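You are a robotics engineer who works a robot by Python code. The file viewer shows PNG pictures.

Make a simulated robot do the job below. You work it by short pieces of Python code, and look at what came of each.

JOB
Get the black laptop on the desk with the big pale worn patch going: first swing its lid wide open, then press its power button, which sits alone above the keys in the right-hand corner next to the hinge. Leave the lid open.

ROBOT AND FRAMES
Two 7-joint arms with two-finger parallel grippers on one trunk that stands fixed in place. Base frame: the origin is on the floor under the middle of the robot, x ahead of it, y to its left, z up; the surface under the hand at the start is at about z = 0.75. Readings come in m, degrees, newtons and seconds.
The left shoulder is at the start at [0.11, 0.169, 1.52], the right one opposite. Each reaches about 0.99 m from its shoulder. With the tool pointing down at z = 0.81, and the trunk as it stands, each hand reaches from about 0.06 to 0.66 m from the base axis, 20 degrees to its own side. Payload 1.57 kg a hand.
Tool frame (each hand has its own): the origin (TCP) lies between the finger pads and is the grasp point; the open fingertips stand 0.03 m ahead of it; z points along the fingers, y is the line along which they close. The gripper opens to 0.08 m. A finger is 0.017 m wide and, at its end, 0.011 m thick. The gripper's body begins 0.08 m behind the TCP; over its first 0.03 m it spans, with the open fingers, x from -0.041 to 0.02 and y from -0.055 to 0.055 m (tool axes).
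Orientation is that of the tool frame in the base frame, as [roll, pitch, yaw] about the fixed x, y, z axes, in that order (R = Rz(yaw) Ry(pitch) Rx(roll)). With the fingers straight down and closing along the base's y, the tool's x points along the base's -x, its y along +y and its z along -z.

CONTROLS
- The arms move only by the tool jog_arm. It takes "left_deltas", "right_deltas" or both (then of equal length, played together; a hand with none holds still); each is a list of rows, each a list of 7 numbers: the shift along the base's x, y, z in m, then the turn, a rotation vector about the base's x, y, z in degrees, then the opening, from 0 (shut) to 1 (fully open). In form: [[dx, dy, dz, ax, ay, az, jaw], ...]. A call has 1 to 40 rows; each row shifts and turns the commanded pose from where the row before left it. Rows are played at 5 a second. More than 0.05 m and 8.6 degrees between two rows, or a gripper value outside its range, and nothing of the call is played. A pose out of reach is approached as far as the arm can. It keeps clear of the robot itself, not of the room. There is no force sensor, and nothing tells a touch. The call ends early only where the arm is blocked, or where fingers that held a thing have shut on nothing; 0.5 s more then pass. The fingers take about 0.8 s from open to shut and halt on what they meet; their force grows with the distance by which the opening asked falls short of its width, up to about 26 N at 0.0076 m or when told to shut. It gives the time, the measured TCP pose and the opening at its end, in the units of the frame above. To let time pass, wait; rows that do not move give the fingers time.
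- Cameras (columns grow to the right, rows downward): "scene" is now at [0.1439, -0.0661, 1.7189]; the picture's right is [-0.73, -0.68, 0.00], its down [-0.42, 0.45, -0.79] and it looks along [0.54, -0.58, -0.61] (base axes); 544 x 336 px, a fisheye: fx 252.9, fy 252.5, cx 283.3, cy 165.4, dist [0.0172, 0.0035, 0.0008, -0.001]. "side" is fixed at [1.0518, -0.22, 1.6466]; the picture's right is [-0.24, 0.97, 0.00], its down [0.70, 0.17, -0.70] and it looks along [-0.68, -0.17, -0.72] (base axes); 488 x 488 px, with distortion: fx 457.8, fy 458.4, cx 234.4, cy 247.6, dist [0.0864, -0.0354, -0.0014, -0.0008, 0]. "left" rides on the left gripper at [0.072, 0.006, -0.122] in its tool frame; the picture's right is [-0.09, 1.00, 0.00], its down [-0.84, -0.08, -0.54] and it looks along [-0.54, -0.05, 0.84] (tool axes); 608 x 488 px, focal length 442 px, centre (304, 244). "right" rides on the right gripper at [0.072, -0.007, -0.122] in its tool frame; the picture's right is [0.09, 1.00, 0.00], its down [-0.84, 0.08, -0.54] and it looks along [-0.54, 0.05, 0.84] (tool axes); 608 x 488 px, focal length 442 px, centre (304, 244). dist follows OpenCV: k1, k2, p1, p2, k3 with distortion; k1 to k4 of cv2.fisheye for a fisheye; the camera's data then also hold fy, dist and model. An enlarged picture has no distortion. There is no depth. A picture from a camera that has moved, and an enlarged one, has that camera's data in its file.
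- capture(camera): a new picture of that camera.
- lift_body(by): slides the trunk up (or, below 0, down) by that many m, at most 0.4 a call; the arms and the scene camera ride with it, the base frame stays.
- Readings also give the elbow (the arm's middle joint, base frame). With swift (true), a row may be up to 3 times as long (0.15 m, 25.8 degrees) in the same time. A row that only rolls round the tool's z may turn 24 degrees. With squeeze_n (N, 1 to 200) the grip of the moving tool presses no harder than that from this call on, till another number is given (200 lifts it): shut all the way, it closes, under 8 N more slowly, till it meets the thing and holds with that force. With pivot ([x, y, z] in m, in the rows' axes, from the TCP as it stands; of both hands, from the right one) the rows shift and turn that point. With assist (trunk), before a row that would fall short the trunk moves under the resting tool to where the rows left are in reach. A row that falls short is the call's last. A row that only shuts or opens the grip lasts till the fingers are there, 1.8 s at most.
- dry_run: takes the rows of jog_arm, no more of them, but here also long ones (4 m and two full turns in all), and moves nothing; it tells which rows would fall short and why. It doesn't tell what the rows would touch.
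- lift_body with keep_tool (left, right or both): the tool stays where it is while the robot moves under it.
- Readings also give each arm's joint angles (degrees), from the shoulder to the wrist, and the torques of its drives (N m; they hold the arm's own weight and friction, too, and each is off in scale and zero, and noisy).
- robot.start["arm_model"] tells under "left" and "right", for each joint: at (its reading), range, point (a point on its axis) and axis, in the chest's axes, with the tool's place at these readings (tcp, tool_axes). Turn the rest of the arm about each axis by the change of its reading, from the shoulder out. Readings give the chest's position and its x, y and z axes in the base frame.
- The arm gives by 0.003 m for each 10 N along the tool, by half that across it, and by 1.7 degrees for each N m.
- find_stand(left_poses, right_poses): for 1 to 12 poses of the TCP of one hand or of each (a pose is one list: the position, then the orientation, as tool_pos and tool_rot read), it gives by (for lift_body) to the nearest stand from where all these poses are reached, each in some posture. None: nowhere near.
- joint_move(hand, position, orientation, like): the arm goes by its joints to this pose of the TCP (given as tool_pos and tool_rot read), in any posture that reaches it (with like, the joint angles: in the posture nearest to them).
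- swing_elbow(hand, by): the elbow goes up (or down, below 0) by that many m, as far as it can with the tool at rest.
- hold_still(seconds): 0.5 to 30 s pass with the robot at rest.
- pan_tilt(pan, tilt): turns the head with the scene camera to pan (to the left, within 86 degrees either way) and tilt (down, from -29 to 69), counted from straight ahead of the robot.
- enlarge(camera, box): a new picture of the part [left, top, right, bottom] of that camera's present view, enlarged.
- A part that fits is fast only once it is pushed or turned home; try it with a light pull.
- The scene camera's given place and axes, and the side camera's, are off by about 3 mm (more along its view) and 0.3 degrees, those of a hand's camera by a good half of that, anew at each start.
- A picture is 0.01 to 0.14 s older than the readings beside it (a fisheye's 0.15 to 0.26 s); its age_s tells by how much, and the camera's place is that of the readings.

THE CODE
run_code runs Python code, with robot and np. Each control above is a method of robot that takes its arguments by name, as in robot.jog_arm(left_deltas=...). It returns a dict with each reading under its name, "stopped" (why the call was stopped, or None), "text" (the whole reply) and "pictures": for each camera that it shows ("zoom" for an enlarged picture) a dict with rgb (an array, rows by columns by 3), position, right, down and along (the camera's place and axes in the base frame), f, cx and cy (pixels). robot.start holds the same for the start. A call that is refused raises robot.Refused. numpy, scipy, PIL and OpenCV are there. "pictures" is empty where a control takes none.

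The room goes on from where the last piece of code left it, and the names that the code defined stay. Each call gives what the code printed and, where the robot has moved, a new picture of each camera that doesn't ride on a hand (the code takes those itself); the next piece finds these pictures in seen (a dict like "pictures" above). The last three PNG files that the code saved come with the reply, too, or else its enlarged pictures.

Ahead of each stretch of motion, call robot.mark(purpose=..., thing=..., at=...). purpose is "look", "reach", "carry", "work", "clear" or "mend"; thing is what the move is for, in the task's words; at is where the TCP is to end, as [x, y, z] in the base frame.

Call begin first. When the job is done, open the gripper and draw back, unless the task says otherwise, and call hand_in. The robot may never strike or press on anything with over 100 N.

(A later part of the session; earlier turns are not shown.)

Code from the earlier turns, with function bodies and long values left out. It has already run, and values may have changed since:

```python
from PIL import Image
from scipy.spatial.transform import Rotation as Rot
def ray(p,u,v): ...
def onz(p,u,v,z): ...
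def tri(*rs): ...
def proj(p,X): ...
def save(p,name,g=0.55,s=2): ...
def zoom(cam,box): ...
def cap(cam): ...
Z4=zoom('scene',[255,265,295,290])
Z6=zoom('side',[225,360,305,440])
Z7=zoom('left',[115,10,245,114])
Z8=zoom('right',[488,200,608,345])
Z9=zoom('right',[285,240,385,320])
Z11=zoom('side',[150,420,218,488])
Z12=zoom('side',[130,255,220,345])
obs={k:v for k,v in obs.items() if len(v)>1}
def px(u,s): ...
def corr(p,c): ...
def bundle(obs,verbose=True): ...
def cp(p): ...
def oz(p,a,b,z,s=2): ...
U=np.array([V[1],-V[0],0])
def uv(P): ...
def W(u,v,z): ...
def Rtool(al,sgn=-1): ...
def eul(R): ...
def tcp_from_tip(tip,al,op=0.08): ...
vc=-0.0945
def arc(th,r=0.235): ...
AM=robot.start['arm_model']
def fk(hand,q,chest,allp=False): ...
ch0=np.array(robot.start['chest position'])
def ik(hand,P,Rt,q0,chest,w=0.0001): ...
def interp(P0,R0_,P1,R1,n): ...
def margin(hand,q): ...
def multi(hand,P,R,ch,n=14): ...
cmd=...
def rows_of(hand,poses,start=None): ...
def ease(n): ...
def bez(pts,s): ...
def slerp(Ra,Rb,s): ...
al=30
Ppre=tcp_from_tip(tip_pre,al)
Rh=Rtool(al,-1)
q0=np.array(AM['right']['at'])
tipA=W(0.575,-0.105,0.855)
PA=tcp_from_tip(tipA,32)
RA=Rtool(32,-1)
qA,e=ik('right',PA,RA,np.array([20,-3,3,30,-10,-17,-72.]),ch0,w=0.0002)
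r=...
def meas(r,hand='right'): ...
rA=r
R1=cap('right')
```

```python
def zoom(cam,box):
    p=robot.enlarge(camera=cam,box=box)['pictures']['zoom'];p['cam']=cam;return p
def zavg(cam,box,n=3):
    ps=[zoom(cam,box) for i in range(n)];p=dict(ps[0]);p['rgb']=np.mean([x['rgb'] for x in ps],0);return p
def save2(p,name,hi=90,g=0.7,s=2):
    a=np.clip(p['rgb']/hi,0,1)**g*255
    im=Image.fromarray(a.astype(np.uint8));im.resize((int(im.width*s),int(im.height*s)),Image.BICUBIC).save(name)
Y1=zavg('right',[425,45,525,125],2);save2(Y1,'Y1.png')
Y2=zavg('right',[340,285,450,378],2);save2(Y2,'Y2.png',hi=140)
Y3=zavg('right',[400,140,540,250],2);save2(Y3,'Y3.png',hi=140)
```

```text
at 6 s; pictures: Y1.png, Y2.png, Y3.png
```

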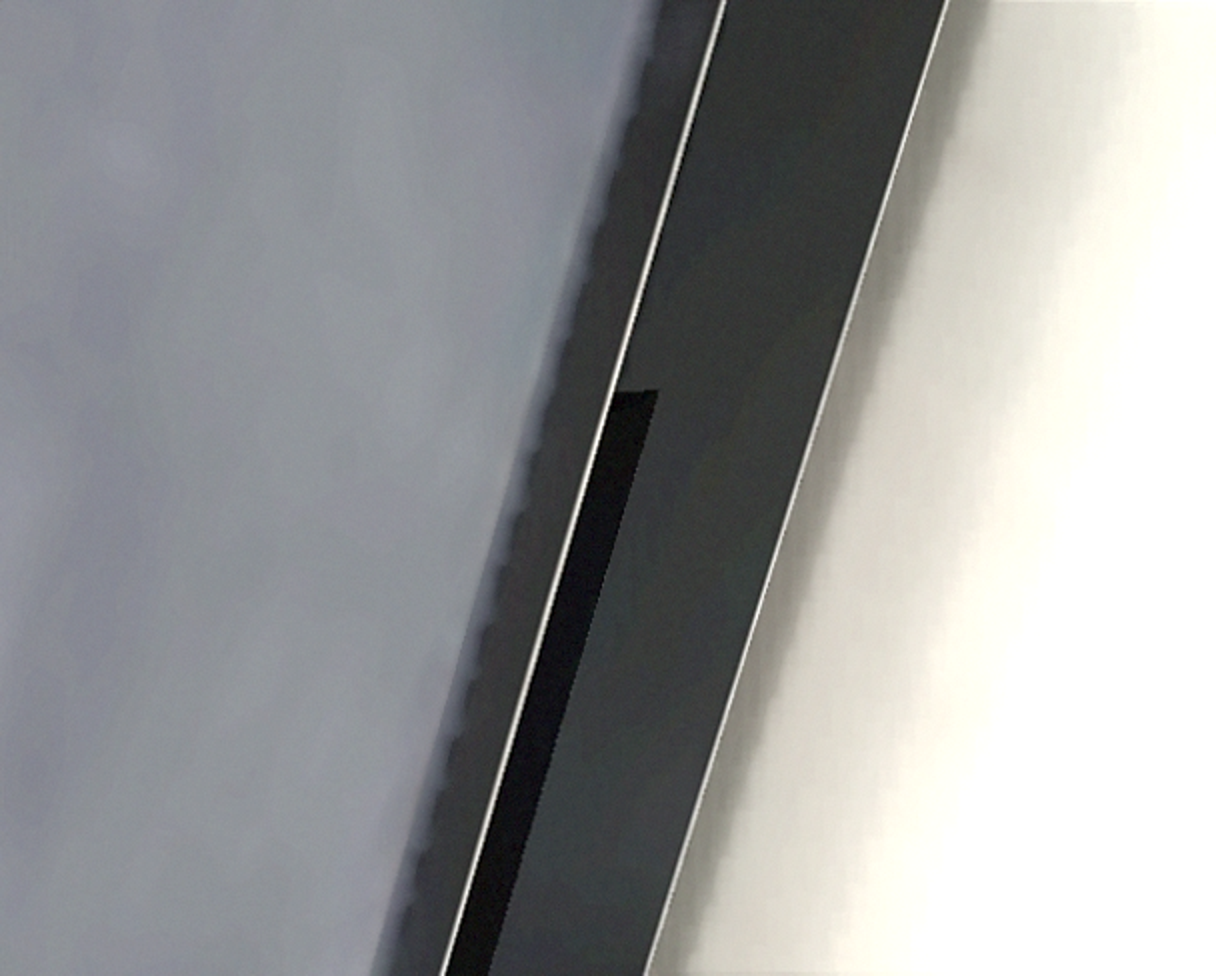

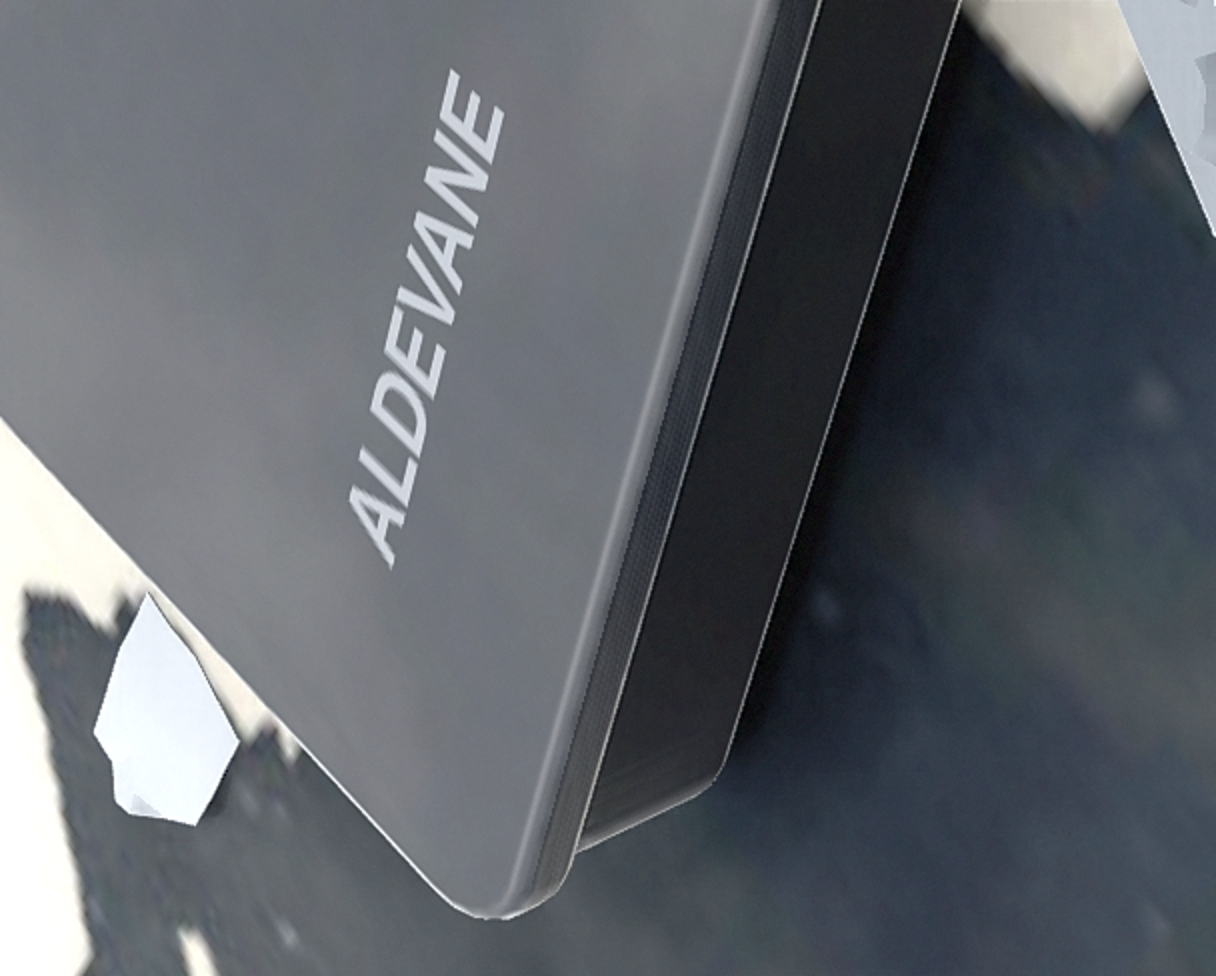

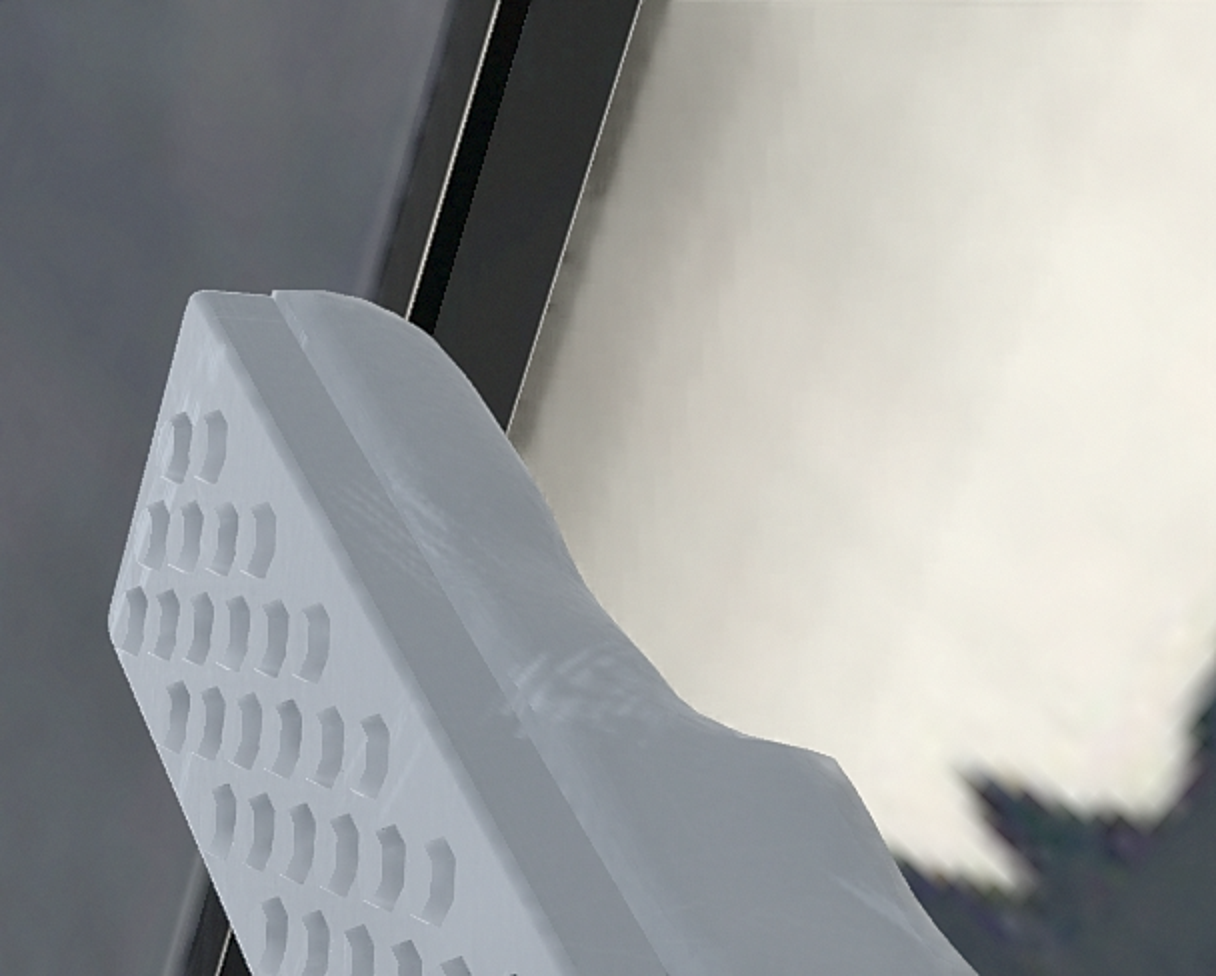

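```python
np.set_printoptions(precision=4,suppress=True,linewidth=160)
obs['A'].append((Y2,391,569,2));obs['E'].append((Y2,505,111,2));obs['E2'].append((Y2,451,68,2))
obs['flk'].append((Y2,149,593,2));obs['flk2'].append((Y2,239,741,2));obs['d_tip'].append((Y2,1103,138,2))
obs['d_p3'].append((Y3,958,765,2))
obs['notchR']=[(Y1,659,389,2),(Z4,712,507,2)]
obs['rearL'].append((R1,499,453,2))
CC,XX,zd=bundle(obs)
print('notchR',uv(XX['notchR']))
def onu(p,a,b,u,s=2):
    o,d=ray(cp(p),px(a,s),px(b,s));return o+d*(u-o@U)/(d@U)
zt=np.mean([XX[k][2] for k in ['A','E','E2']])
print('front side cam',uv([oz(Z12,360,358,zt-.0005),oz(Z12,975,871,zt-.0005),oz(Z6,287,0,zt-.0005),oz(Z6,668,318,zt-.0005)]))
print('cam',uv(cp(Y1)['position']),uv(cp(Z7)['position']),uv(cp(Z8)['position']),uv(cp(Z4)['position']))
for u in (0.620,0.622,0.624,0.626):
    print(u,[uv(onu(Y1,a,390,u))[0,2].round(4) for a in (530,550,617,659,826)])
for z in (0.751,0.753,0.755): print('base bottom',z,uv(oz(Y1,826,390,z)),uv(oz(Z7,400,131,z)),uv(oz(Z4,500,592,z)),uv(oz(Z8,750,243,z)))
# finger tip in the tool frame
Pm,Rm=meas(rA)
for a,b in((196,291),(107,628)):
    o,d=ray(cp(Y3),px(a,2),px(b,2));o=Rm.T@(o-Pm);d=Rm.T@d;print('tip',o+d*(0.04-o[1])/d[1],o+d*(0.03-o[2])/d[2])
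```

```text
cost 94.60808956012957 desk 0.7530885290648021
[[-0.0005  0.0003  0.0031]
 [ 0.0004 -0.0006 -0.001 ]
 [-0.0002  0.0003 -0.0016]
 [-0.0004  0.0013  0.0008]] [[-0.0506 -0.0479 -0.0842]
 [ 0.231   0.1697 -0.0434]
 [-0.0716 -0.1316  0.0852]
 [-0.1178 -0.3071 -0.0362]]
A [ 0.592  -0.2604  0.7767]
E [ 0.5698 -0.2987  0.777 ]
E2 [ 0.5748 -0.3014  0.7771]
flk [ 0.667  -0.2325  0.7499]
flk2 [ 0.6563 -0.2207  0.75  ]
d_spot [ 0.5973 -0.1945  0.753 ]
d_spot2 [ 0.6702 -0.1946  0.753 ]
d_tip [ 0.5329 -0.2957  0.7537]
rearR [ 0.6056 -0.6816  0.7776]
d_p1 [ 0.303  -0.5607  0.753 ]
d_p2 [ 0.2999 -0.4903  0.753 ]
d_p3 [ 0.479  -0.3435  0.7529]
d_p4 [ 0.4888 -0.3378  0.753 ]
rearL [ 0.7983 -0.3528  0.7739]
notchR [ 0.475  -0.4266  0.7677]
notchR [[ 0.6247 -0.1315  0.7677]]
front side cam [[ 0.6231 -0.2812  0.7764]
 [ 0.6235 -0.0851  0.7764]
 [ 0.6234  0.0014  0.7764]
 [ 0.6236  0.0884  0.7764]]
cam [[ 0.4717 -0.1749  0.9759]] [[0.4866 0.1887 1.3751]] [[ 0.5522 -0.5129  1.2494]] [[0.16   0.0147 1.7167]]
0.62 [np.float64(0.7821), np.float64(0.7808), np.float64(0.7766), np.float64(0.7739), np.float64(0.7628)]
0.622 [np.float64(0.7795), np.float64(0.7782), np.float64(0.7739), np.float64(0.7712), np.float64(0.7599)]
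0.624 [np.float64(0.7769), np.float64(0.7756), np.float64(0.7712), np.float64(0.7684), np.float64(0.757)]
0.626 [np.float64(0.7742), np.float64(0.7729), np.float64(0.7685), np.float64(0.7657), np.float64(0.7541)]
base bottom 0.751 [[ 0.6282 -0.1299  0.751 ]] [[0.6269 0.0478 0.751 ]] [[ 0.6284 -0.0801  0.751 ]] [[ 0.627  -0.0809  0.751 ]]
base bottom 0.753 [[ 0.6268 -0.1303  0.753 ]] [[0.6265 0.0483 0.753 ]] [[ 0.6274 -0.0799  0.753 ]] [[ 0.6267 -0.0827  0.753 ]]
base bottom 0.755 [[ 0.6254 -0.1307  0.755 ]] [[0.626  0.0487 0.755 ]] [[ 0.6264 -0.0797  0.755 ]] [[ 0.6264 -0.0844  0.755 ]]
tip [0.0086 0.04   0.0267] [0.0073 0.0411 0.03  ]
tip [-0.0077  0.04    0.0271] [-0.0092  0.0409  0.03  ]
at 6 s; pictures: none, as the robot has not moved
```

```python
def resid():
    for k,v in obs.items():
        print(k,[(p['cam'],((proj(cp(p),XX[k])[0]+.5)*s-.5-[a,b]).round(0).tolist()) for p,a,b,s in v])
resid()
for p in (R1,Y1,Y2,Y3): print({a:b for a,b in p.items() if a!='rgb'})
```

```text
A [('scene', [1.0, 3.0]), ('side', [-0.0, 2.0]), ('left', [0.0, -2.0]), ('right', [-4.0, -2.0])]
E [('scene', [0.0, 2.0]), ('side', [-1.0, 1.0]), ('left', [1.0, -1.0]), ('right', [-3.0, -4.0]), ('right', [-8.0, 2.0])]
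E2 [('scene', [0.0, 3.0]), ('side', [1.0, -1.0]), ('left', [2.0, 0.0]), ('right', [-3.0, -5.0]), ('right', [-8.0, 1.0])]
flk [('side', [1.0, 2.0]), ('left', [3.0, -4.0]), ('right', [-3.0, -5.0]), ('right', [-9.0, -1.0])]
flk2 [('side', [1.0, 2.0]), ('left', [2.0, -4.0]), ('right', [-3.0, -4.0]), ('right', [-8.0, -0.0])]
d_spot [('side', [3.0, -6.0]), ('left', [-1.0, 4.0])]
d_spot2 [('side', [2.0, -7.0]), ('left', [0.0, 4.0])]
d_tip [('scene', [-11.0, -11.0]), ('side', [-1.0, 7.0]), ('right', [5.0, 17.0]), ('right', [43.0, -12.0])]
rearR [('right', [-4.0, 2.0]), ('side', [7.0, -0.0])]
d_p1 [('right', [-0.0, 0.0]), ('side', [0.0, -3.0])]
d_p2 [('right', [0.0, 0.0]), ('side', [-3.0, -2.0])]
d_p3 [('right', [2.0, -2.0]), ('scene', [7.0, -2.0]), ('right', [-8.0, 4.0])]
d_p4 [('right', [4.0, 1.0]), ('scene', [2.0, -5.0])]
rearL [('side', [-9.0, 5.0]), ('left', [-1.0, 1.0]), ('scene', [0.0, 1.0]), ('right', [1.0, 2.0])]
notchR [('right', [-3.0, -2.0]), ('scene', [-1.0, 3.0])]
{'position': array([ 0.3199, -0.3889,  0.9757]), 'right': array([-0.508 ,  0.1836, -0.8416]), 'down': array([-0.0158,  0.9749,  0.2222]), 'along': array([ 0.8613,  0.1261, -0.4923]), 'f': 441.5, 'cx': 304.0, 'cy': 244.0, 'age_s': 0.031, 'cam': 'right'}
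{'position': array([ 0.3199, -0.3889,  0.9757]), 'right': array([-0.508 ,  0.1836, -0.8416]), 'down': array([-0.0158,  0.9749,  0.2222]), 'along': array([ 0.8613,  0.1261, -0.4923]), 'f': 2684.5, 'cx': -735.7, 'cy': 1210.7, 'age_s': 0.031, 'cam': 'right'}
{'position': array([ 0.3199, -0.3889,  0.9757]), 'right': array([-0.508 ,  0.1836, -0.8416]), 'down': array([-0.0158,  0.9749,  0.2222]), 'along': array([ 0.8613,  0.1261, -0.4923]), 'f': 2316.9, 'cx': -173.5, 'cy': -215.1, 'age_s': 0.031, 'cam': 'right'}
{'position': array([ 0.3199, -0.3889,  0.9757]), 'right': array([-0.508 ,  0.1836, -0.8416]), 'down': array([-0.0158,  0.9749,  0.2222]), 'along': array([ 0.8613,  0.1261, -0.4923]), 'f': 1917.5, 'cx': -416.9, 'cy': 456.8, 'age_s': 0.031, 'cam': 'right'}
at 6 s; pictures: none, as the robot has not moved
```

```python
obs['d_tip']=obs['d_tip'][:3]
CC,XX,zd=bundle(obs);resid()
print('notchR',uv(XX['notchR']))
zt=np.mean([XX[k][2] for k in ['A','E','E2']])
print('front side cam',uv([oz(Z12,360,358,zt-.0005),oz(Z12,975,871,zt-.0005),oz(Z6,287,0,zt-.0005),oz(Z6,668,318,zt-.0005)]))
for u in (0.620,0.622,0.624,0.626):
    print(u,[float(uv(onu(Y1,a,390,u))[0,2].round(4)) for a in (530,550,617,659,826)])
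for z in (0.751,0.753,0.755): print('base bottom',z,uv(oz(Y1,826,390,z)),uv(oz(Z7,400,131,z)),uv(oz(Z4,500,592,z)),uv(oz(Z8,750,243,z)))
for a,b in((196,291),(107,628)):
    o,d=ray(cp(Y3),px(a,2),px(b,2));o=Rm.T@(o-Pm);d=Rm.T@d;print('tip',o+d*(0.04-o[1])/d[1],o+d*(0.03-o[2])/d[2])
for a,b in((400,307),(400,378)):
    o,d=ray(cp(R1),px(a,2),px(b,2));o=Rm.T@(o-Pm);d=Rm.T@d;print('tip',o+d*(-0.04-o[1])/d[1],o+d*(0.03-o[2])/d[2])
print('hinge R',uv([oz(Z9,249,666,z) for z in (0.765,0.77,0.775)]))
print('hinge L',uv([oz(Z11,590,948,z) for z in (0.765,0.77,0.775)]))
print('rear',uv([XX['rearR'],XX['rearL']]))
```

```text
cost 21.299083392602935 desk 0.7505958353550881
[[-0.0005  0.0003  0.003 ]
 [ 0.0002 -0.0011  0.0011]
 [-0.0005  0.0004 -0.0014]
 [-0.0016  0.0014  0.0021]] [[-0.04   -0.0394 -0.0687]
 [ 0.1443  0.1515 -0.0502]
 [-0.0752 -0.1376  0.0384]
 [-0.104  -0.2425 -0.0542]]
A [ 0.5925 -0.2608  0.7773]
E [ 0.5703 -0.2992  0.7773]
E2 [ 0.5753 -0.3018  0.7774]
flk [ 0.6673 -0.2331  0.7501]
flk2 [ 0.6567 -0.2212  0.7502]
d_spot [ 0.5975 -0.1953  0.7506]
d_spot2 [ 0.6706 -0.1954  0.7506]
d_tip [ 0.5307 -0.2968  0.7506]
rearR [ 0.606  -0.682   0.7767]
d_p1 [ 0.3036 -0.561   0.7506]
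d_p2 [ 0.3005 -0.4905  0.7506]
d_p3 [ 0.4813 -0.3433  0.7507]
d_p4 [ 0.4898 -0.3379  0.7506]
rearL [ 0.7985 -0.3529  0.7744]
notchR [ 0.4742 -0.426   0.771 ]
A [('scene', [0.0, 0.0]), ('side', [1.0, -0.0]), ('left', [0.0, 0.0]), ('right', [-1.0, -1.0])]
E [('scene', [0.0, -0.0]), ('side', [0.0, -1.0]), ('left', [1.0, 0.0]), ('right', [0.0, -0.0]), ('right', [-1.0, -1.0])]
E2 [('scene', [-0.0, 0.0]), ('side', [1.0, -3.0]), ('left', [3.0, 2.0]), ('right', [-0.0, -0.0]), ('right', [-1.0, -2.0])]
flk [('side', [2.0, 1.0]), ('left', [2.0, -3.0]), ('right', [-1.0, -1.0]), ('right', [-5.0, -2.0])]
flk2 [('side', [1.0, 1.0]), ('left', [1.0, -3.0]), ('right', [-1.0, -0.0]), ('right', [-4.0, -2.0])]
d_spot [('side', [1.0, -2.0]), ('left', [-0.0, 1.0])]
d_spot2 [('side', [-0.0, -1.0]), ('left', [0.0, 1.0])]
d_tip [('scene', [-0.0, -1.0]), ('side', [-2.0, 0.0]), ('right', [2.0, 0.0])]
rearR [('right', [-3.0, 2.0]), ('side', [5.0, -0.0])]
d_p1 [('right', [-0.0, 0.0]), ('side', [1.0, 0.0])]
d_p2 [('right', [0.0, -0.0]), ('side', [-2.0, 1.0])]
d_p3 [('right', [-2.0, 3.0]), ('scene', [-1.0, -3.0]), ('right', [6.0, 1.0])]
d_p4 [('right', [1.0, -1.0]), ('scene', [-1.0, -2.0])]
rearL [('side', [-8.0, 4.0]), ('left', [-1.0, 1.0]), ('scene', [0.0, 1.0]), ('right', [1.0, 2.0])]
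notchR [('right', [-1.0, -1.0]), ('scene', [-0.0, 1.0])]
notchR [[ 0.6237 -0.1314  0.771 ]]
front side cam [[ 0.6245 -0.28    0.7769]
 [ 0.6247 -0.0846  0.7769]
 [ 0.6246  0.0016  0.7769]
 [ 0.6247  0.0883  0.7769]]
0.62 [0.7842, 0.7829, 0.7787, 0.776, 0.765]
0.622 [0.7816, 0.7803, 0.776, 0.7733, 0.7621]
0.624 [0.7789, 0.7777, 0.7733, 0.7706, 0.7592]
0.626 [0.7763, 0.775, 0.7706, 0.7678, 0.7564]
base bottom 0.751 [[ 0.6297 -0.1292  0.751 ]] [[0.6274 0.0475 0.751 ]] [[ 0.6285 -0.0801  0.751 ]] [[ 0.6275 -0.082   0.751 ]]
base bottom 0.753 [[ 0.6283 -0.1296  0.753 ]] [[0.627 0.048 0.753]] [[ 0.6275 -0.08    0.753 ]] [[ 0.6272 -0.0837  0.753 ]]
base bottom 0.755 [[ 0.6269 -0.13    0.755 ]] [[0.6265 0.0484 0.755 ]] [[ 0.6266 -0.0798  0.755 ]] [[ 0.6269 -0.0855  0.755 ]]
tip [0.0066 0.04   0.0309] [0.0069 0.0397 0.03  ]
tip [-0.0101  0.04    0.0312] [-0.0095  0.0396  0.03  ]
tip [ 0.0108 -0.04    0.0202] [ 0.0068 -0.0421  0.03  ]
tip [-0.0014 -0.04    0.018 ] [-0.0075 -0.0426  0.03  ]
hinge R [[ 0.8782 -0.2832  0.765 ]
 [ 0.8748 -0.2856  0.77  ]
 [ 0.8714 -0.288   0.775 ]]
hinge L [[0.8742 0.0933 0.765 ]
 [0.875  0.0947 0.77  ]
 [0.8758 0.096  0.775 ]]
rear [[ 0.866  -0.287   0.7767]
 [ 0.8679  0.0942  0.7744]]
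at 6 s; pictures: none, as the robot has not moved
```

```python
def go(hand,poses,**kw):
    r=robot.jog_arm(**{hand+'_deltas':rows_of(hand,poses)},**kw)
    cmd[hand]=(poses[-1][0].copy(),poses[-1][1].copy())
    if r['stopped']: print('STOPPED',r['stopped'])
    return r
def tipof(r):
    P,R=meas(r);return P+0.03*R[:,2]+r['right_opening']/2*R[:,1]
def rep(r):
    print('t',r['t'],'tip',uv(tipof(r)),'err',uv(meas(r)[0]-cmd['right'][0]),r['right_tool_rot'],r['right_opening']);print(r['right_joint angles'],r['right_joint torques'],r['chest position'])
al=25;Rh=Rtool(al,-1);vc=-0.096
tipB=W(0.612,vc,0.7665)
poses=[]
for s in ease(6):
    a=32+(al-32)*s;poses.append((tcp_from_tip(bez([tipA,W(0.583,vc,0.78),tipB],s),a),Rtool(a,-1),1))
full=poses+[(tcp_from_tip(arc(th,.24),al),Rh,1) for th in np.linspace(0,116,13)]
d=robot.dry_run(right_deltas=rows_of('right',full));print(d['text'])
if 'every row' in d['text']:
    robot.mark(purpose='reach',thing="laptop's lid",at=[float(x) for x in tcp_from_tip(W(0.627,vc,0.7665),al)])
    rB=go('right',poses);rep(rB)
    Y4=zavg('right',[360,130,490,235],2);save2(Y4,'Y4.png',hi=140)
    Y5=zoom('side',[180,295,262,377]);save(Y5,'Y5.png')
    R2=cap('right');R2['cam']='right';save(R2,'R2.png')
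```

```text
every row is in reach
t 8.0 tip [[ 0.6112 -0.0974  0.7676]] err [[-0.0007 -0.0012  0.0011]] [-115.1, -0.2, -120.1] 0.0799
[29.5, -4.6, 0.9, 19.9, -20.1, -0.2, -67.9] [-0.12, 4.63, -0.52, 2.63, 0.23, 0.92, 0.08] [0.0034, -0.0013, 1.4337]
at 8 s; pictures: scene, side, Y4.png, Y5.png, R2.png
```

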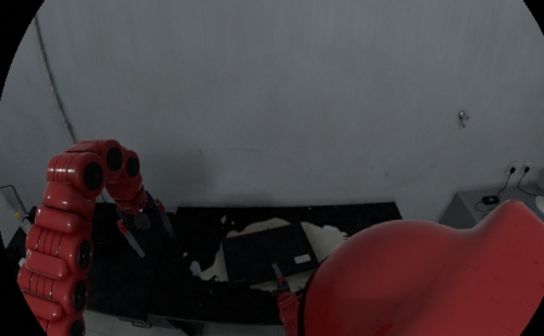

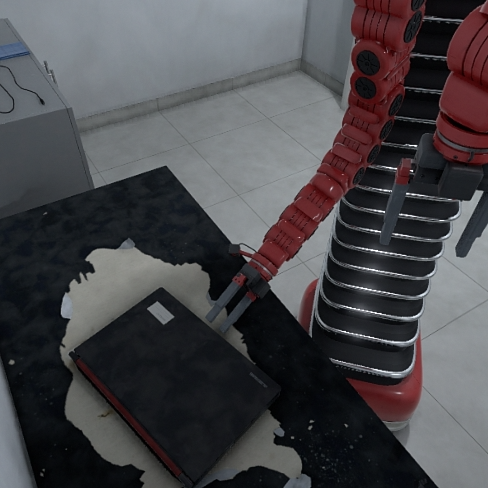

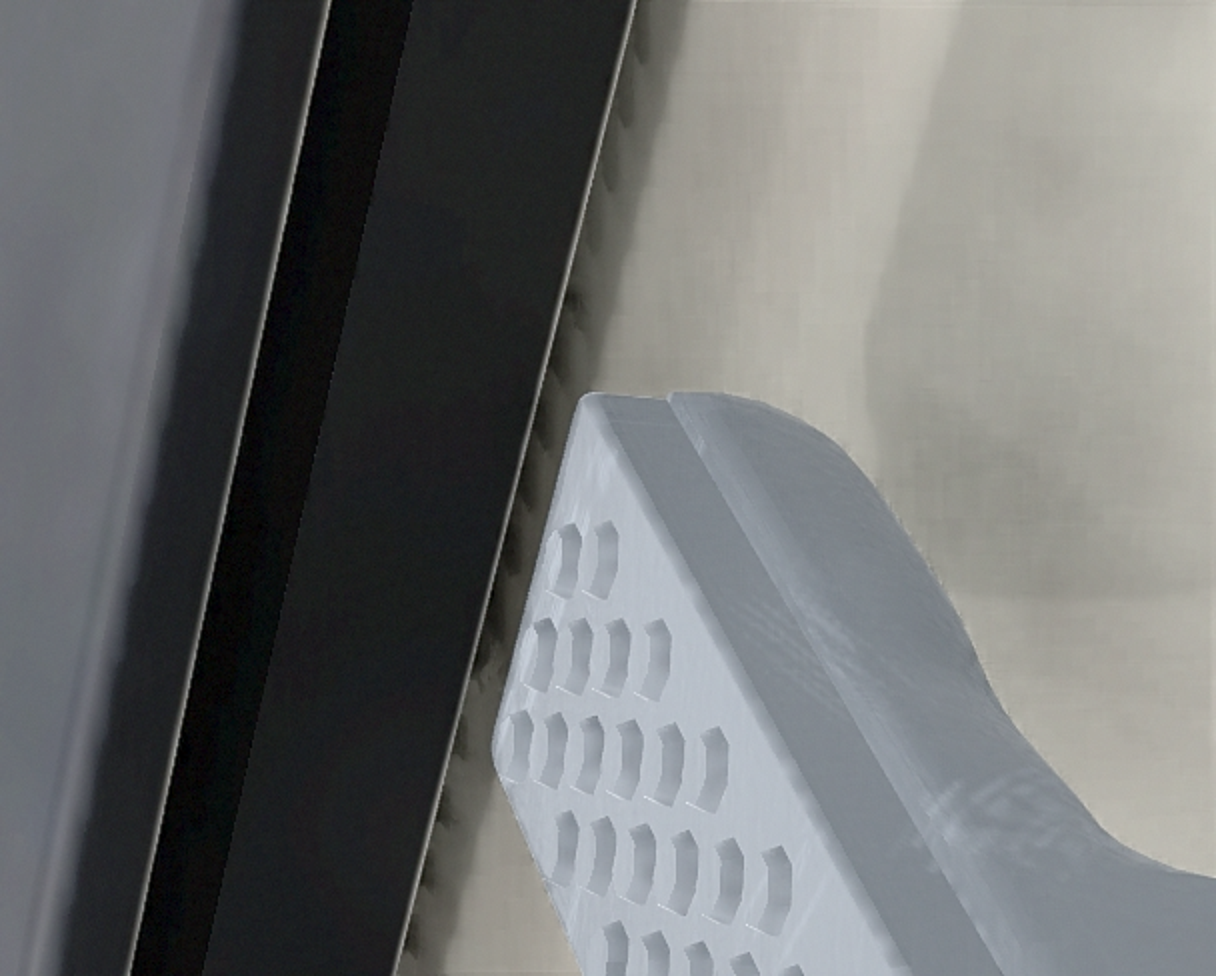

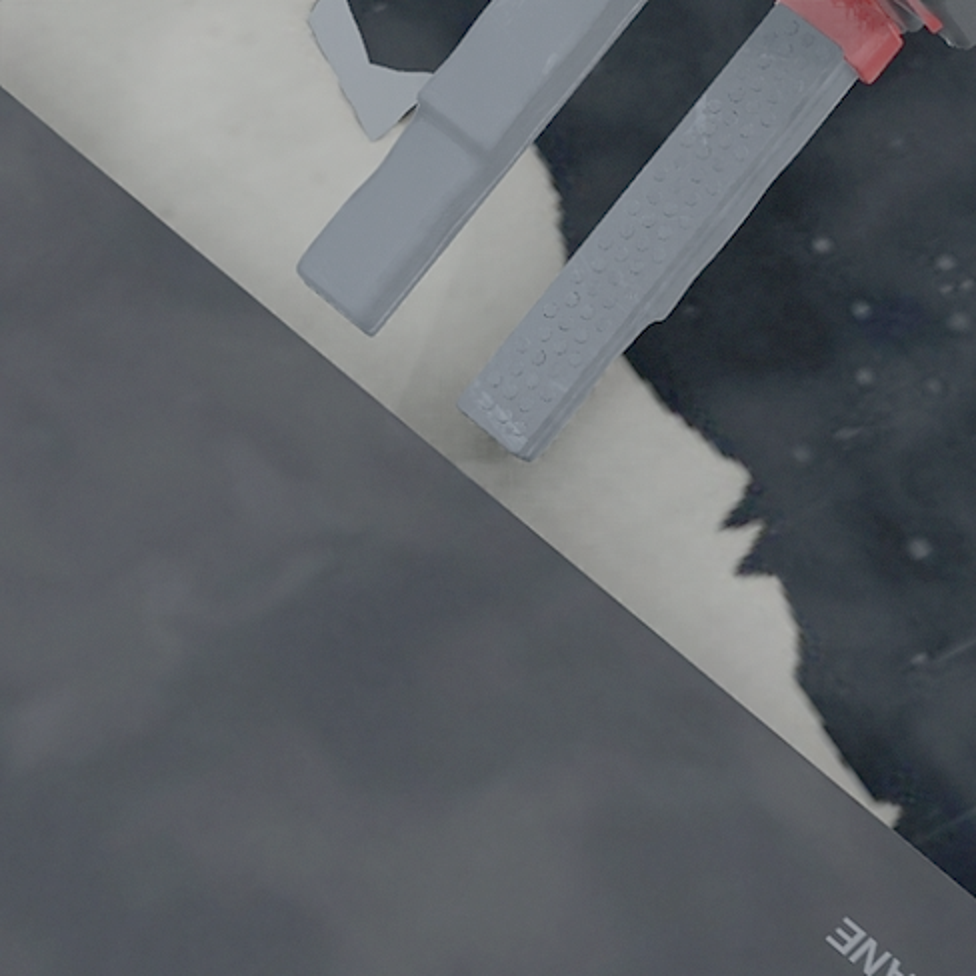

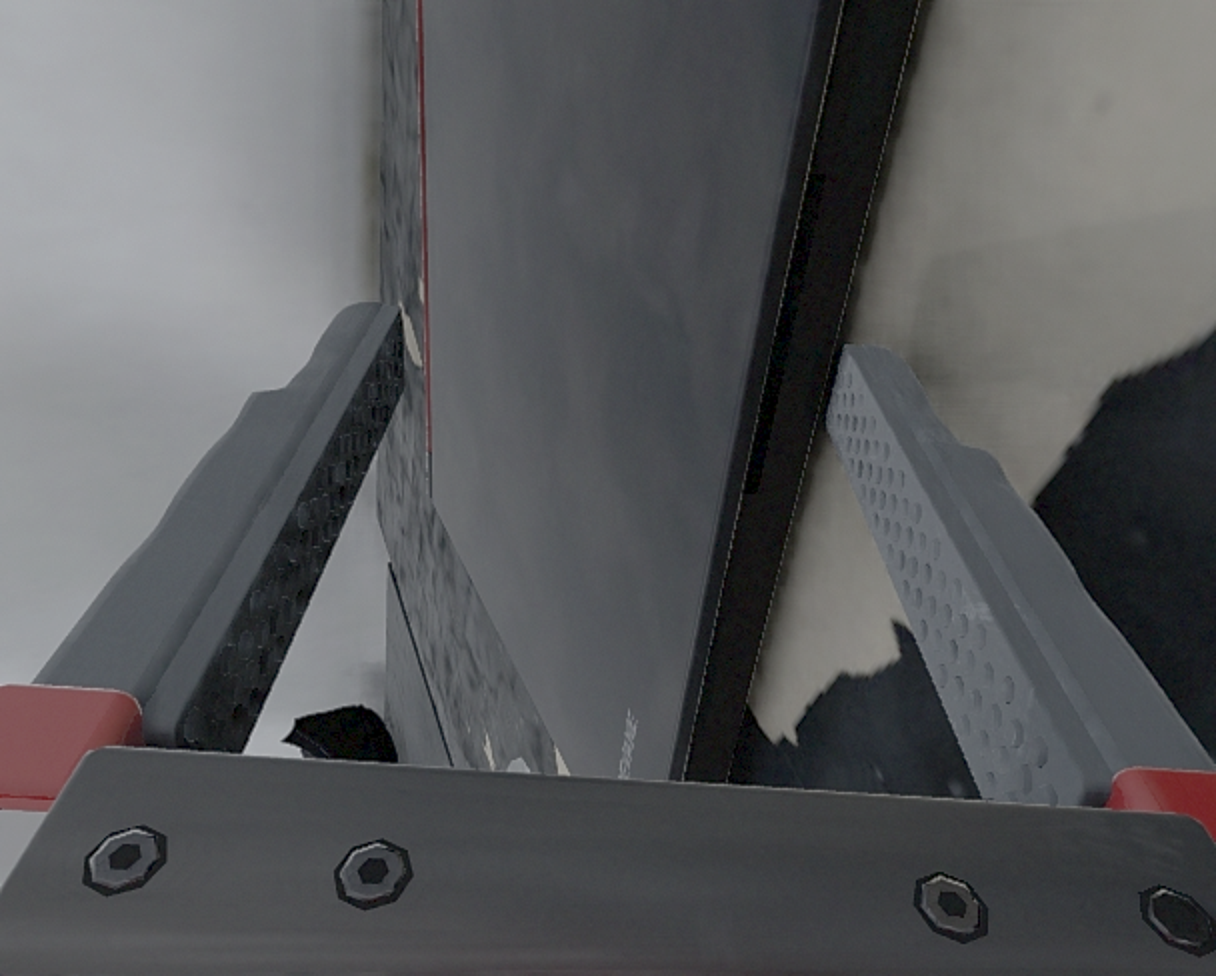

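```python
def r2d(p,a,b,s=2):
    o,d=ray(cp(p),px(a,s),px(b,s));o=uv(o)[0][[0,2]];d=uv(d)[0][[0,2]];return o,d/np.linalg.norm(d)
def x2d(*rs):
    A=np.zeros((2,2));b=np.zeros(2)
    for o,d in rs: M=np.eye(2)-np.outer(d,d);A+=M;b+=M@o
    return np.linalg.solve(A,b)
print('tip',x2d(r2d(Y4,538,570),r2d(Y5,490,433)))
print('lid top edge',x2d(r2d(Y4,140,500),r2d(Y5,455,466)))
print('lid bottom',x2d(r2d(Y4,226,500),r2d(Y1,617,390)))
print('notch bottom',x2d(r2d(Y4,302,500),r2d(Y1,659,390)))
print('base bottom',x2d(r2d(Y4,513,500),r2d(Y1,826,390)))
for u in (0.622,0.624,0.626,0.628):
    print(u,[float(uv(onu(Y4,a,500,u))[0,2].round(4)) for a in (120,146,226,302,513)])
```

```text
tip [0.6107 0.7673]
lid top edge [0.6249 0.7769]
lid bottom [0.6243 0.7729]
notch bottom [0.6266 0.767 ]
base bottom [0.6274 0.7543]
0.622 [0.7802, 0.7788, 0.7747, 0.7708, 0.7593]
0.624 [0.7787, 0.7773, 0.7732, 0.7691, 0.7574]
0.626 [0.7772, 0.7758, 0.7716, 0.7675, 0.7556]
0.628 [0.7757, 0.7743, 0.77, 0.7658, 0.7538]
at 8 s; pictures: none, as the robot has not moved
```

```python
tipC=W(0.6288,vc,0.7675)
poses=[(tcp_from_tip(tipB+(tipC-tipB)*s,al),Rh,1) for s in (0.35,0.7,0.9,1)]
rC=go('right',poses);rep(rC)
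Y6=zavg('right',[360,130,490,235],2);save2(Y6,'Y6.png',hi=140)
for u in (0.6243,0.627): print(u,uv(onu(Y6,538,570,u)))
```

```text
t 9.1 tip [[ 0.6296 -0.0971  0.7682]] err [[ 0.0008 -0.001   0.0007]] [-115.1, -0.2, -120.1] 0.0799
[28.9, -3.7, 1.2, 19.3, -19.9, -0.5, -67.4] [-0.47, 7.46, -1.51, 4.09, 0.09, 2.38, -0.01] [0.0034, -0.0015, 1.4336]
0.6243 [[ 0.6243 -0.1     0.7729]]
0.627 [[ 0.627  -0.0984  0.7704]]
at 9 s; pictures: scene, side, Y6.png
```

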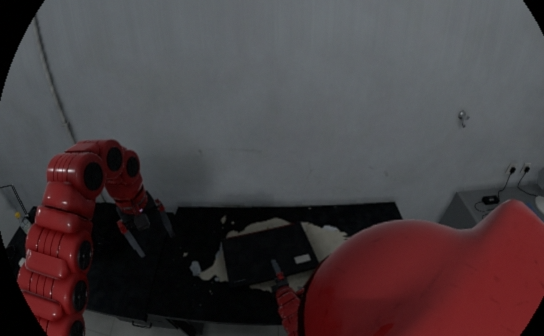

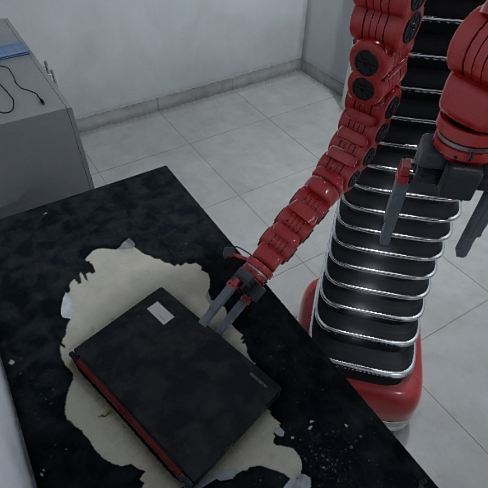

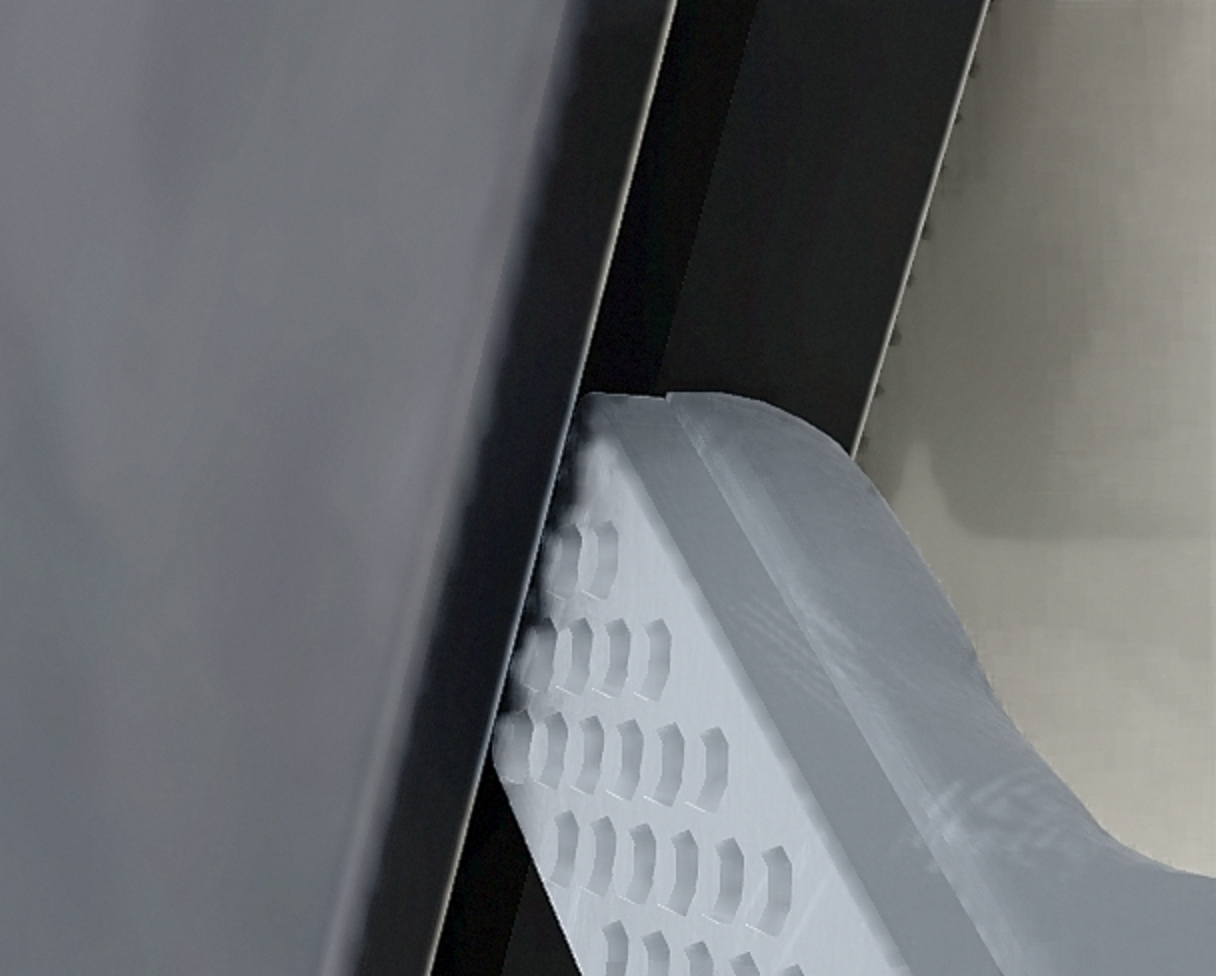

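```python
HU,HZ=0.8745,0.771
def arc(th,r): t=np.radians(th);return W(HU-r*np.cos(t),vc,HZ+r*np.sin(t))
r0=HU-0.6288
seq=[(-0.2,r0),(0.5,r0-.0002),(1.3,r0-.0006),(2.3,r0-.0012),(3.6,r0-.0018),(5.2,r0-.0022),(7,r0-.0026),(9,r0-.003)]
poses=[(tcp_from_tip(arc(th,r_),al),Rh,1) for th,r_ in seq]
robot.mark(purpose='work',thing="laptop's lid",at=[float(x) for x in poses[-1][0]])
rD=go('right',poses);rep(rD)
Y7=zavg('right',[360,130,490,235],2);save2(Y7,'Y7.png',hi=140)
R3=cap('right');R3['cam']='right';save(R3,'R3.png')
Y8=zoom('side',[50,238,300,488]);save(Y8,'Y8.png')
```

```text
t 11.2 tip [[ 0.6322 -0.0971  0.8081]] err [[-0.002  -0.0009 -0.0008]] [-115.7, -0.2, -120.2] 0.0799
[24.3, -4.8, 3.6, 22.9, -16.2, -4.6, -64.7] [-0.41, 20.54, 0.65, 13.38, -0.04, 6.51, 0.04] [0.003, -0.0014, 1.4336]
at 11 s; pictures: scene, side, Y7.png, R3.png, Y8.png
```

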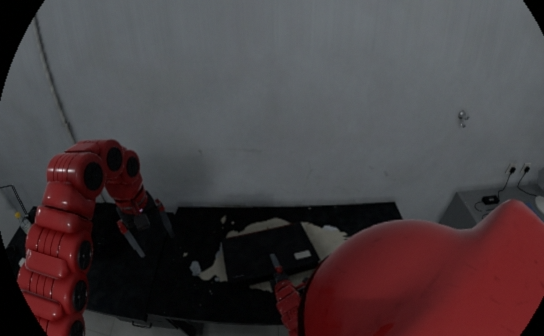

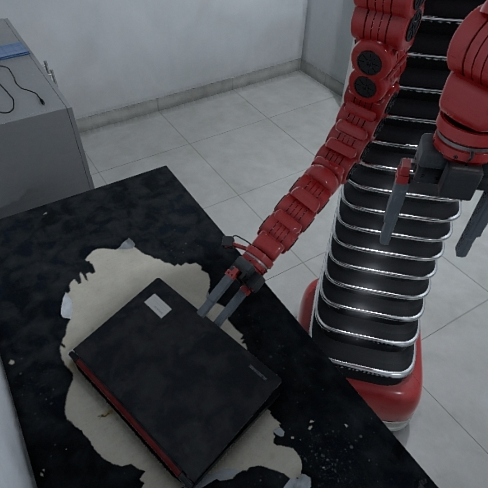

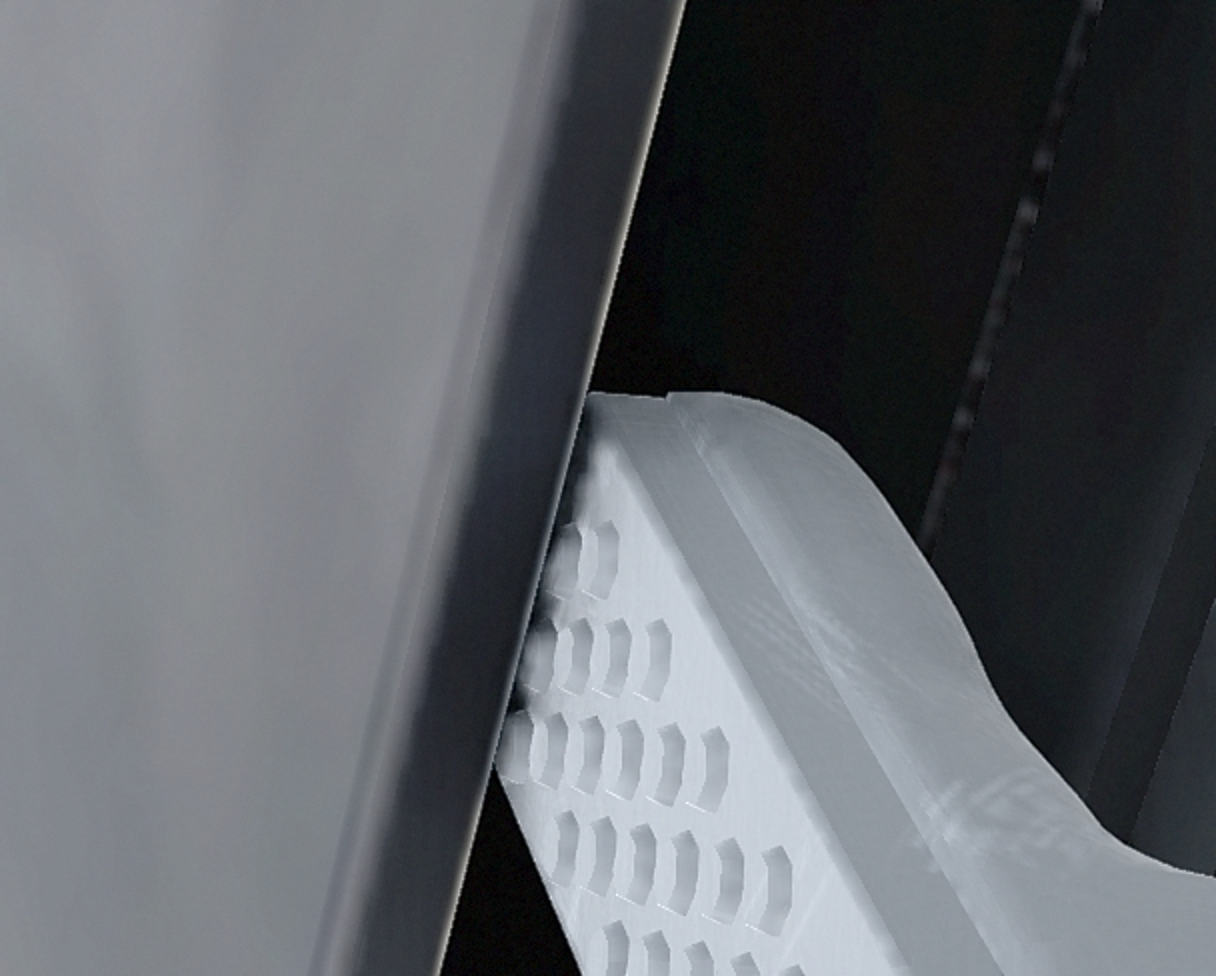

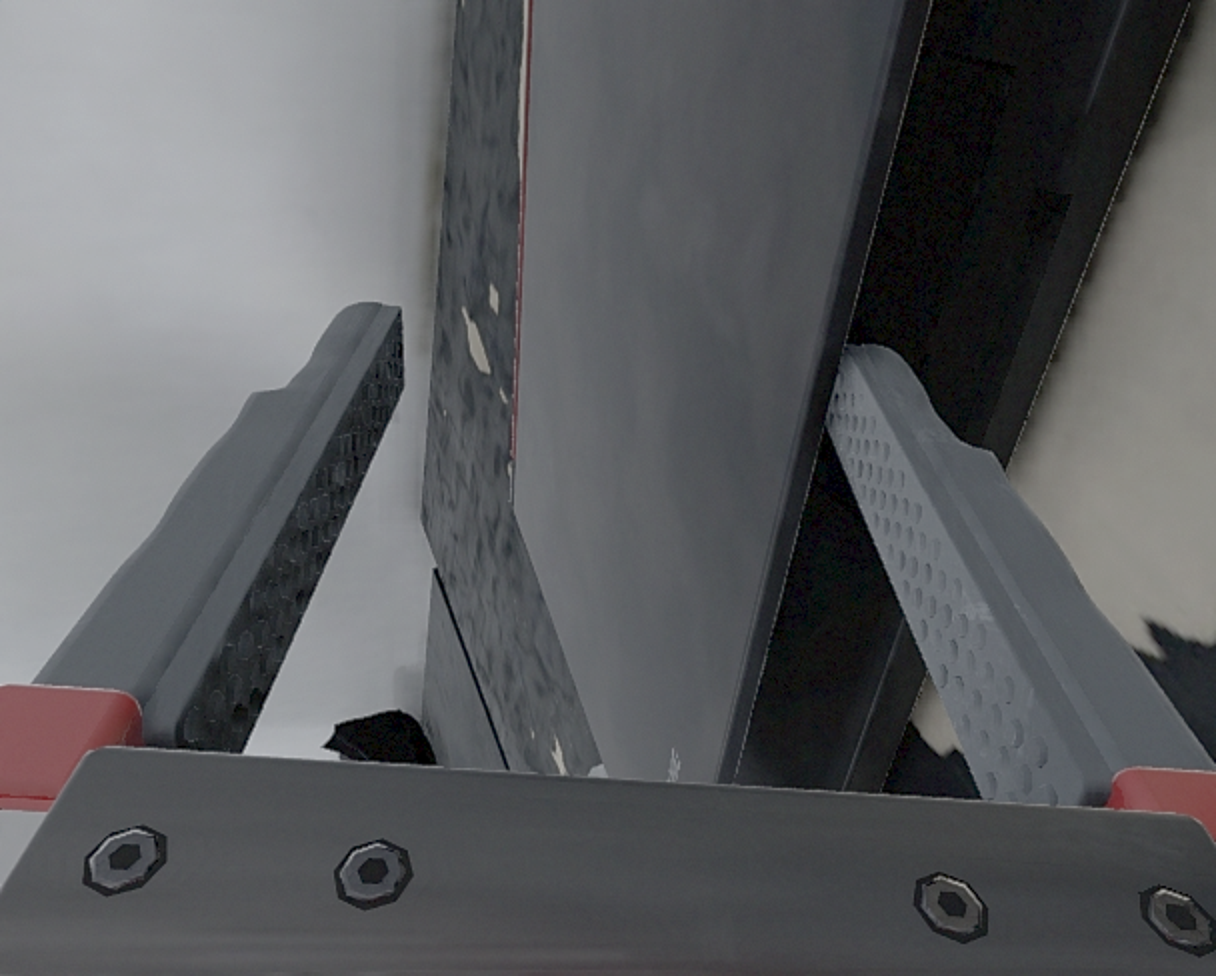

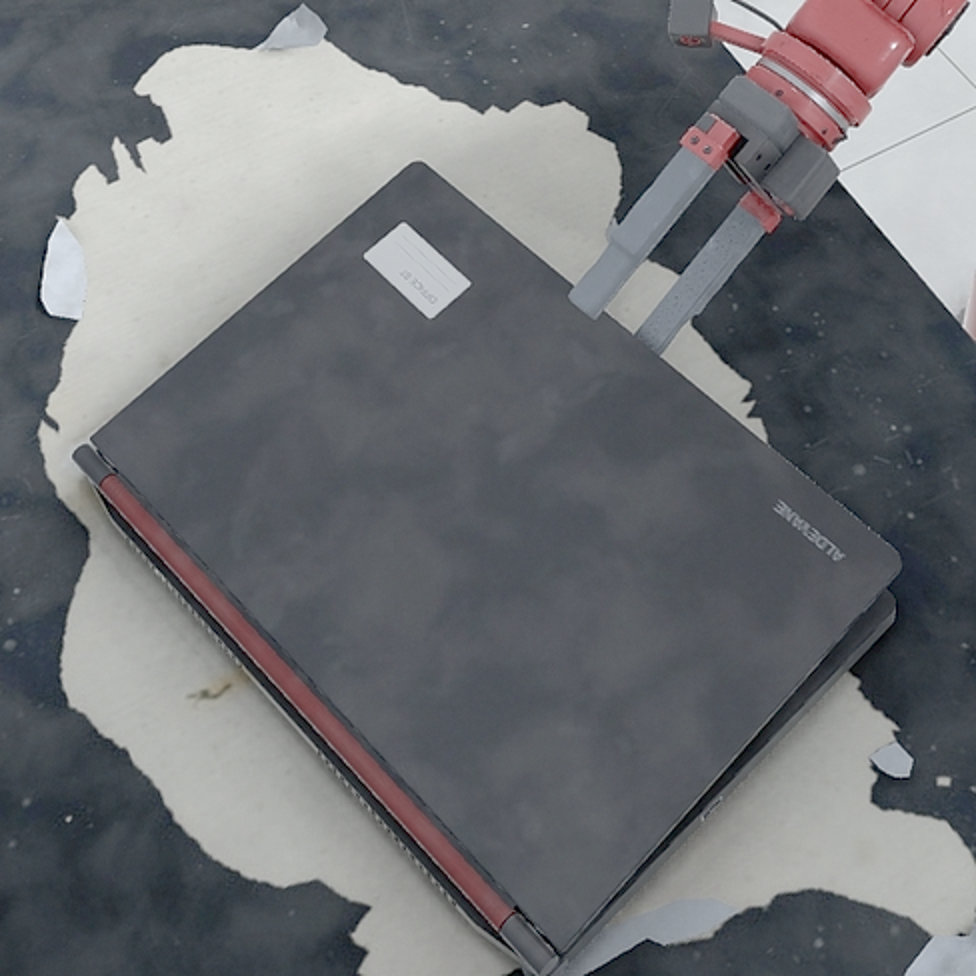

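```python
def force(r,rref,off=None):
    q=np.array(r['right_joint angles']);ch=np.array(r['chest position'])
    def tp(q):
        P,R=fk('right',q,ch);return P+0.03*R[:,2]+r['right_opening']/2*R[:,1]
    J=np.stack([(tp(q+np.eye(7)[i]*.01)-tp(q))/np.radians(.01) for i in range(7)],1)
    dt=np.array(r['right_joint torques'])-np.array(rref['right_joint torques'])
    return uv(np.linalg.lstsq(J.T,dt,rcond=None)[0])[0]
print('force C',force(rC,rB),'D',force(rD,rB))
t0=arc(*seq[-1]);za=Rh[:,2];ya=Rh[:,1]
tips=[t0+0.0025*za+0.002*ya,t0+0.007*za+0.0025*ya,t0+0.008*za+0.002*ya]
a_=uv(tips[-1])[0];r1=np.hypot(HU-a_[0],a_[2]-HZ);th1=np.degrees(np.arctan2(a_[2]-HZ,HU-a_[0]));print(r1,th1)
tips+=[arc(th,r1) for th in (9.5,12,15.5,19.5,24,28.5,33,37,40)]
poses=[(tcp_from_tip(t,al),Rh,1) for t in tips]
robot.mark(purpose='work',thing="laptop's lid",at=[float(x) for x in tcp_from_tip(arc(116,r1),30)])
rE=go('right',poses);rep(rE);print(force(rE,rB))
R4=cap('right');R4['cam']='right';save(R4,'R4.png')
Y9=zoom('side',[20,188,320,488]);save(Y9,'Y9.png')
Y10=zoom('scene',[190,195,330,310]);save(Y10,'Y10.png')
```

```text
force C [ 1.4925  1.2047 -0.0565] D [8.0269 0.3027 2.0733]
0.23559734151165526 7.99613708580489
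t 14.2 tip [[ 0.6936 -0.0965  0.9213]] err [[-0.     -0.0004 -0.0011]] [-115.5, -0.1, -120.1] 0.0799
[21.9, -3.2, 11.3, 28.4, -1.2, -13.8, -63.9] [-0.68, 18.69, 0.29, 10.09, -0.27, 5.5, 0.09] [0.0029, -0.0014, 1.434]
[8.5189 0.5984 1.3262]
at 14 s; pictures: scene, side, R4.png, Y9.png, Y10.png
```

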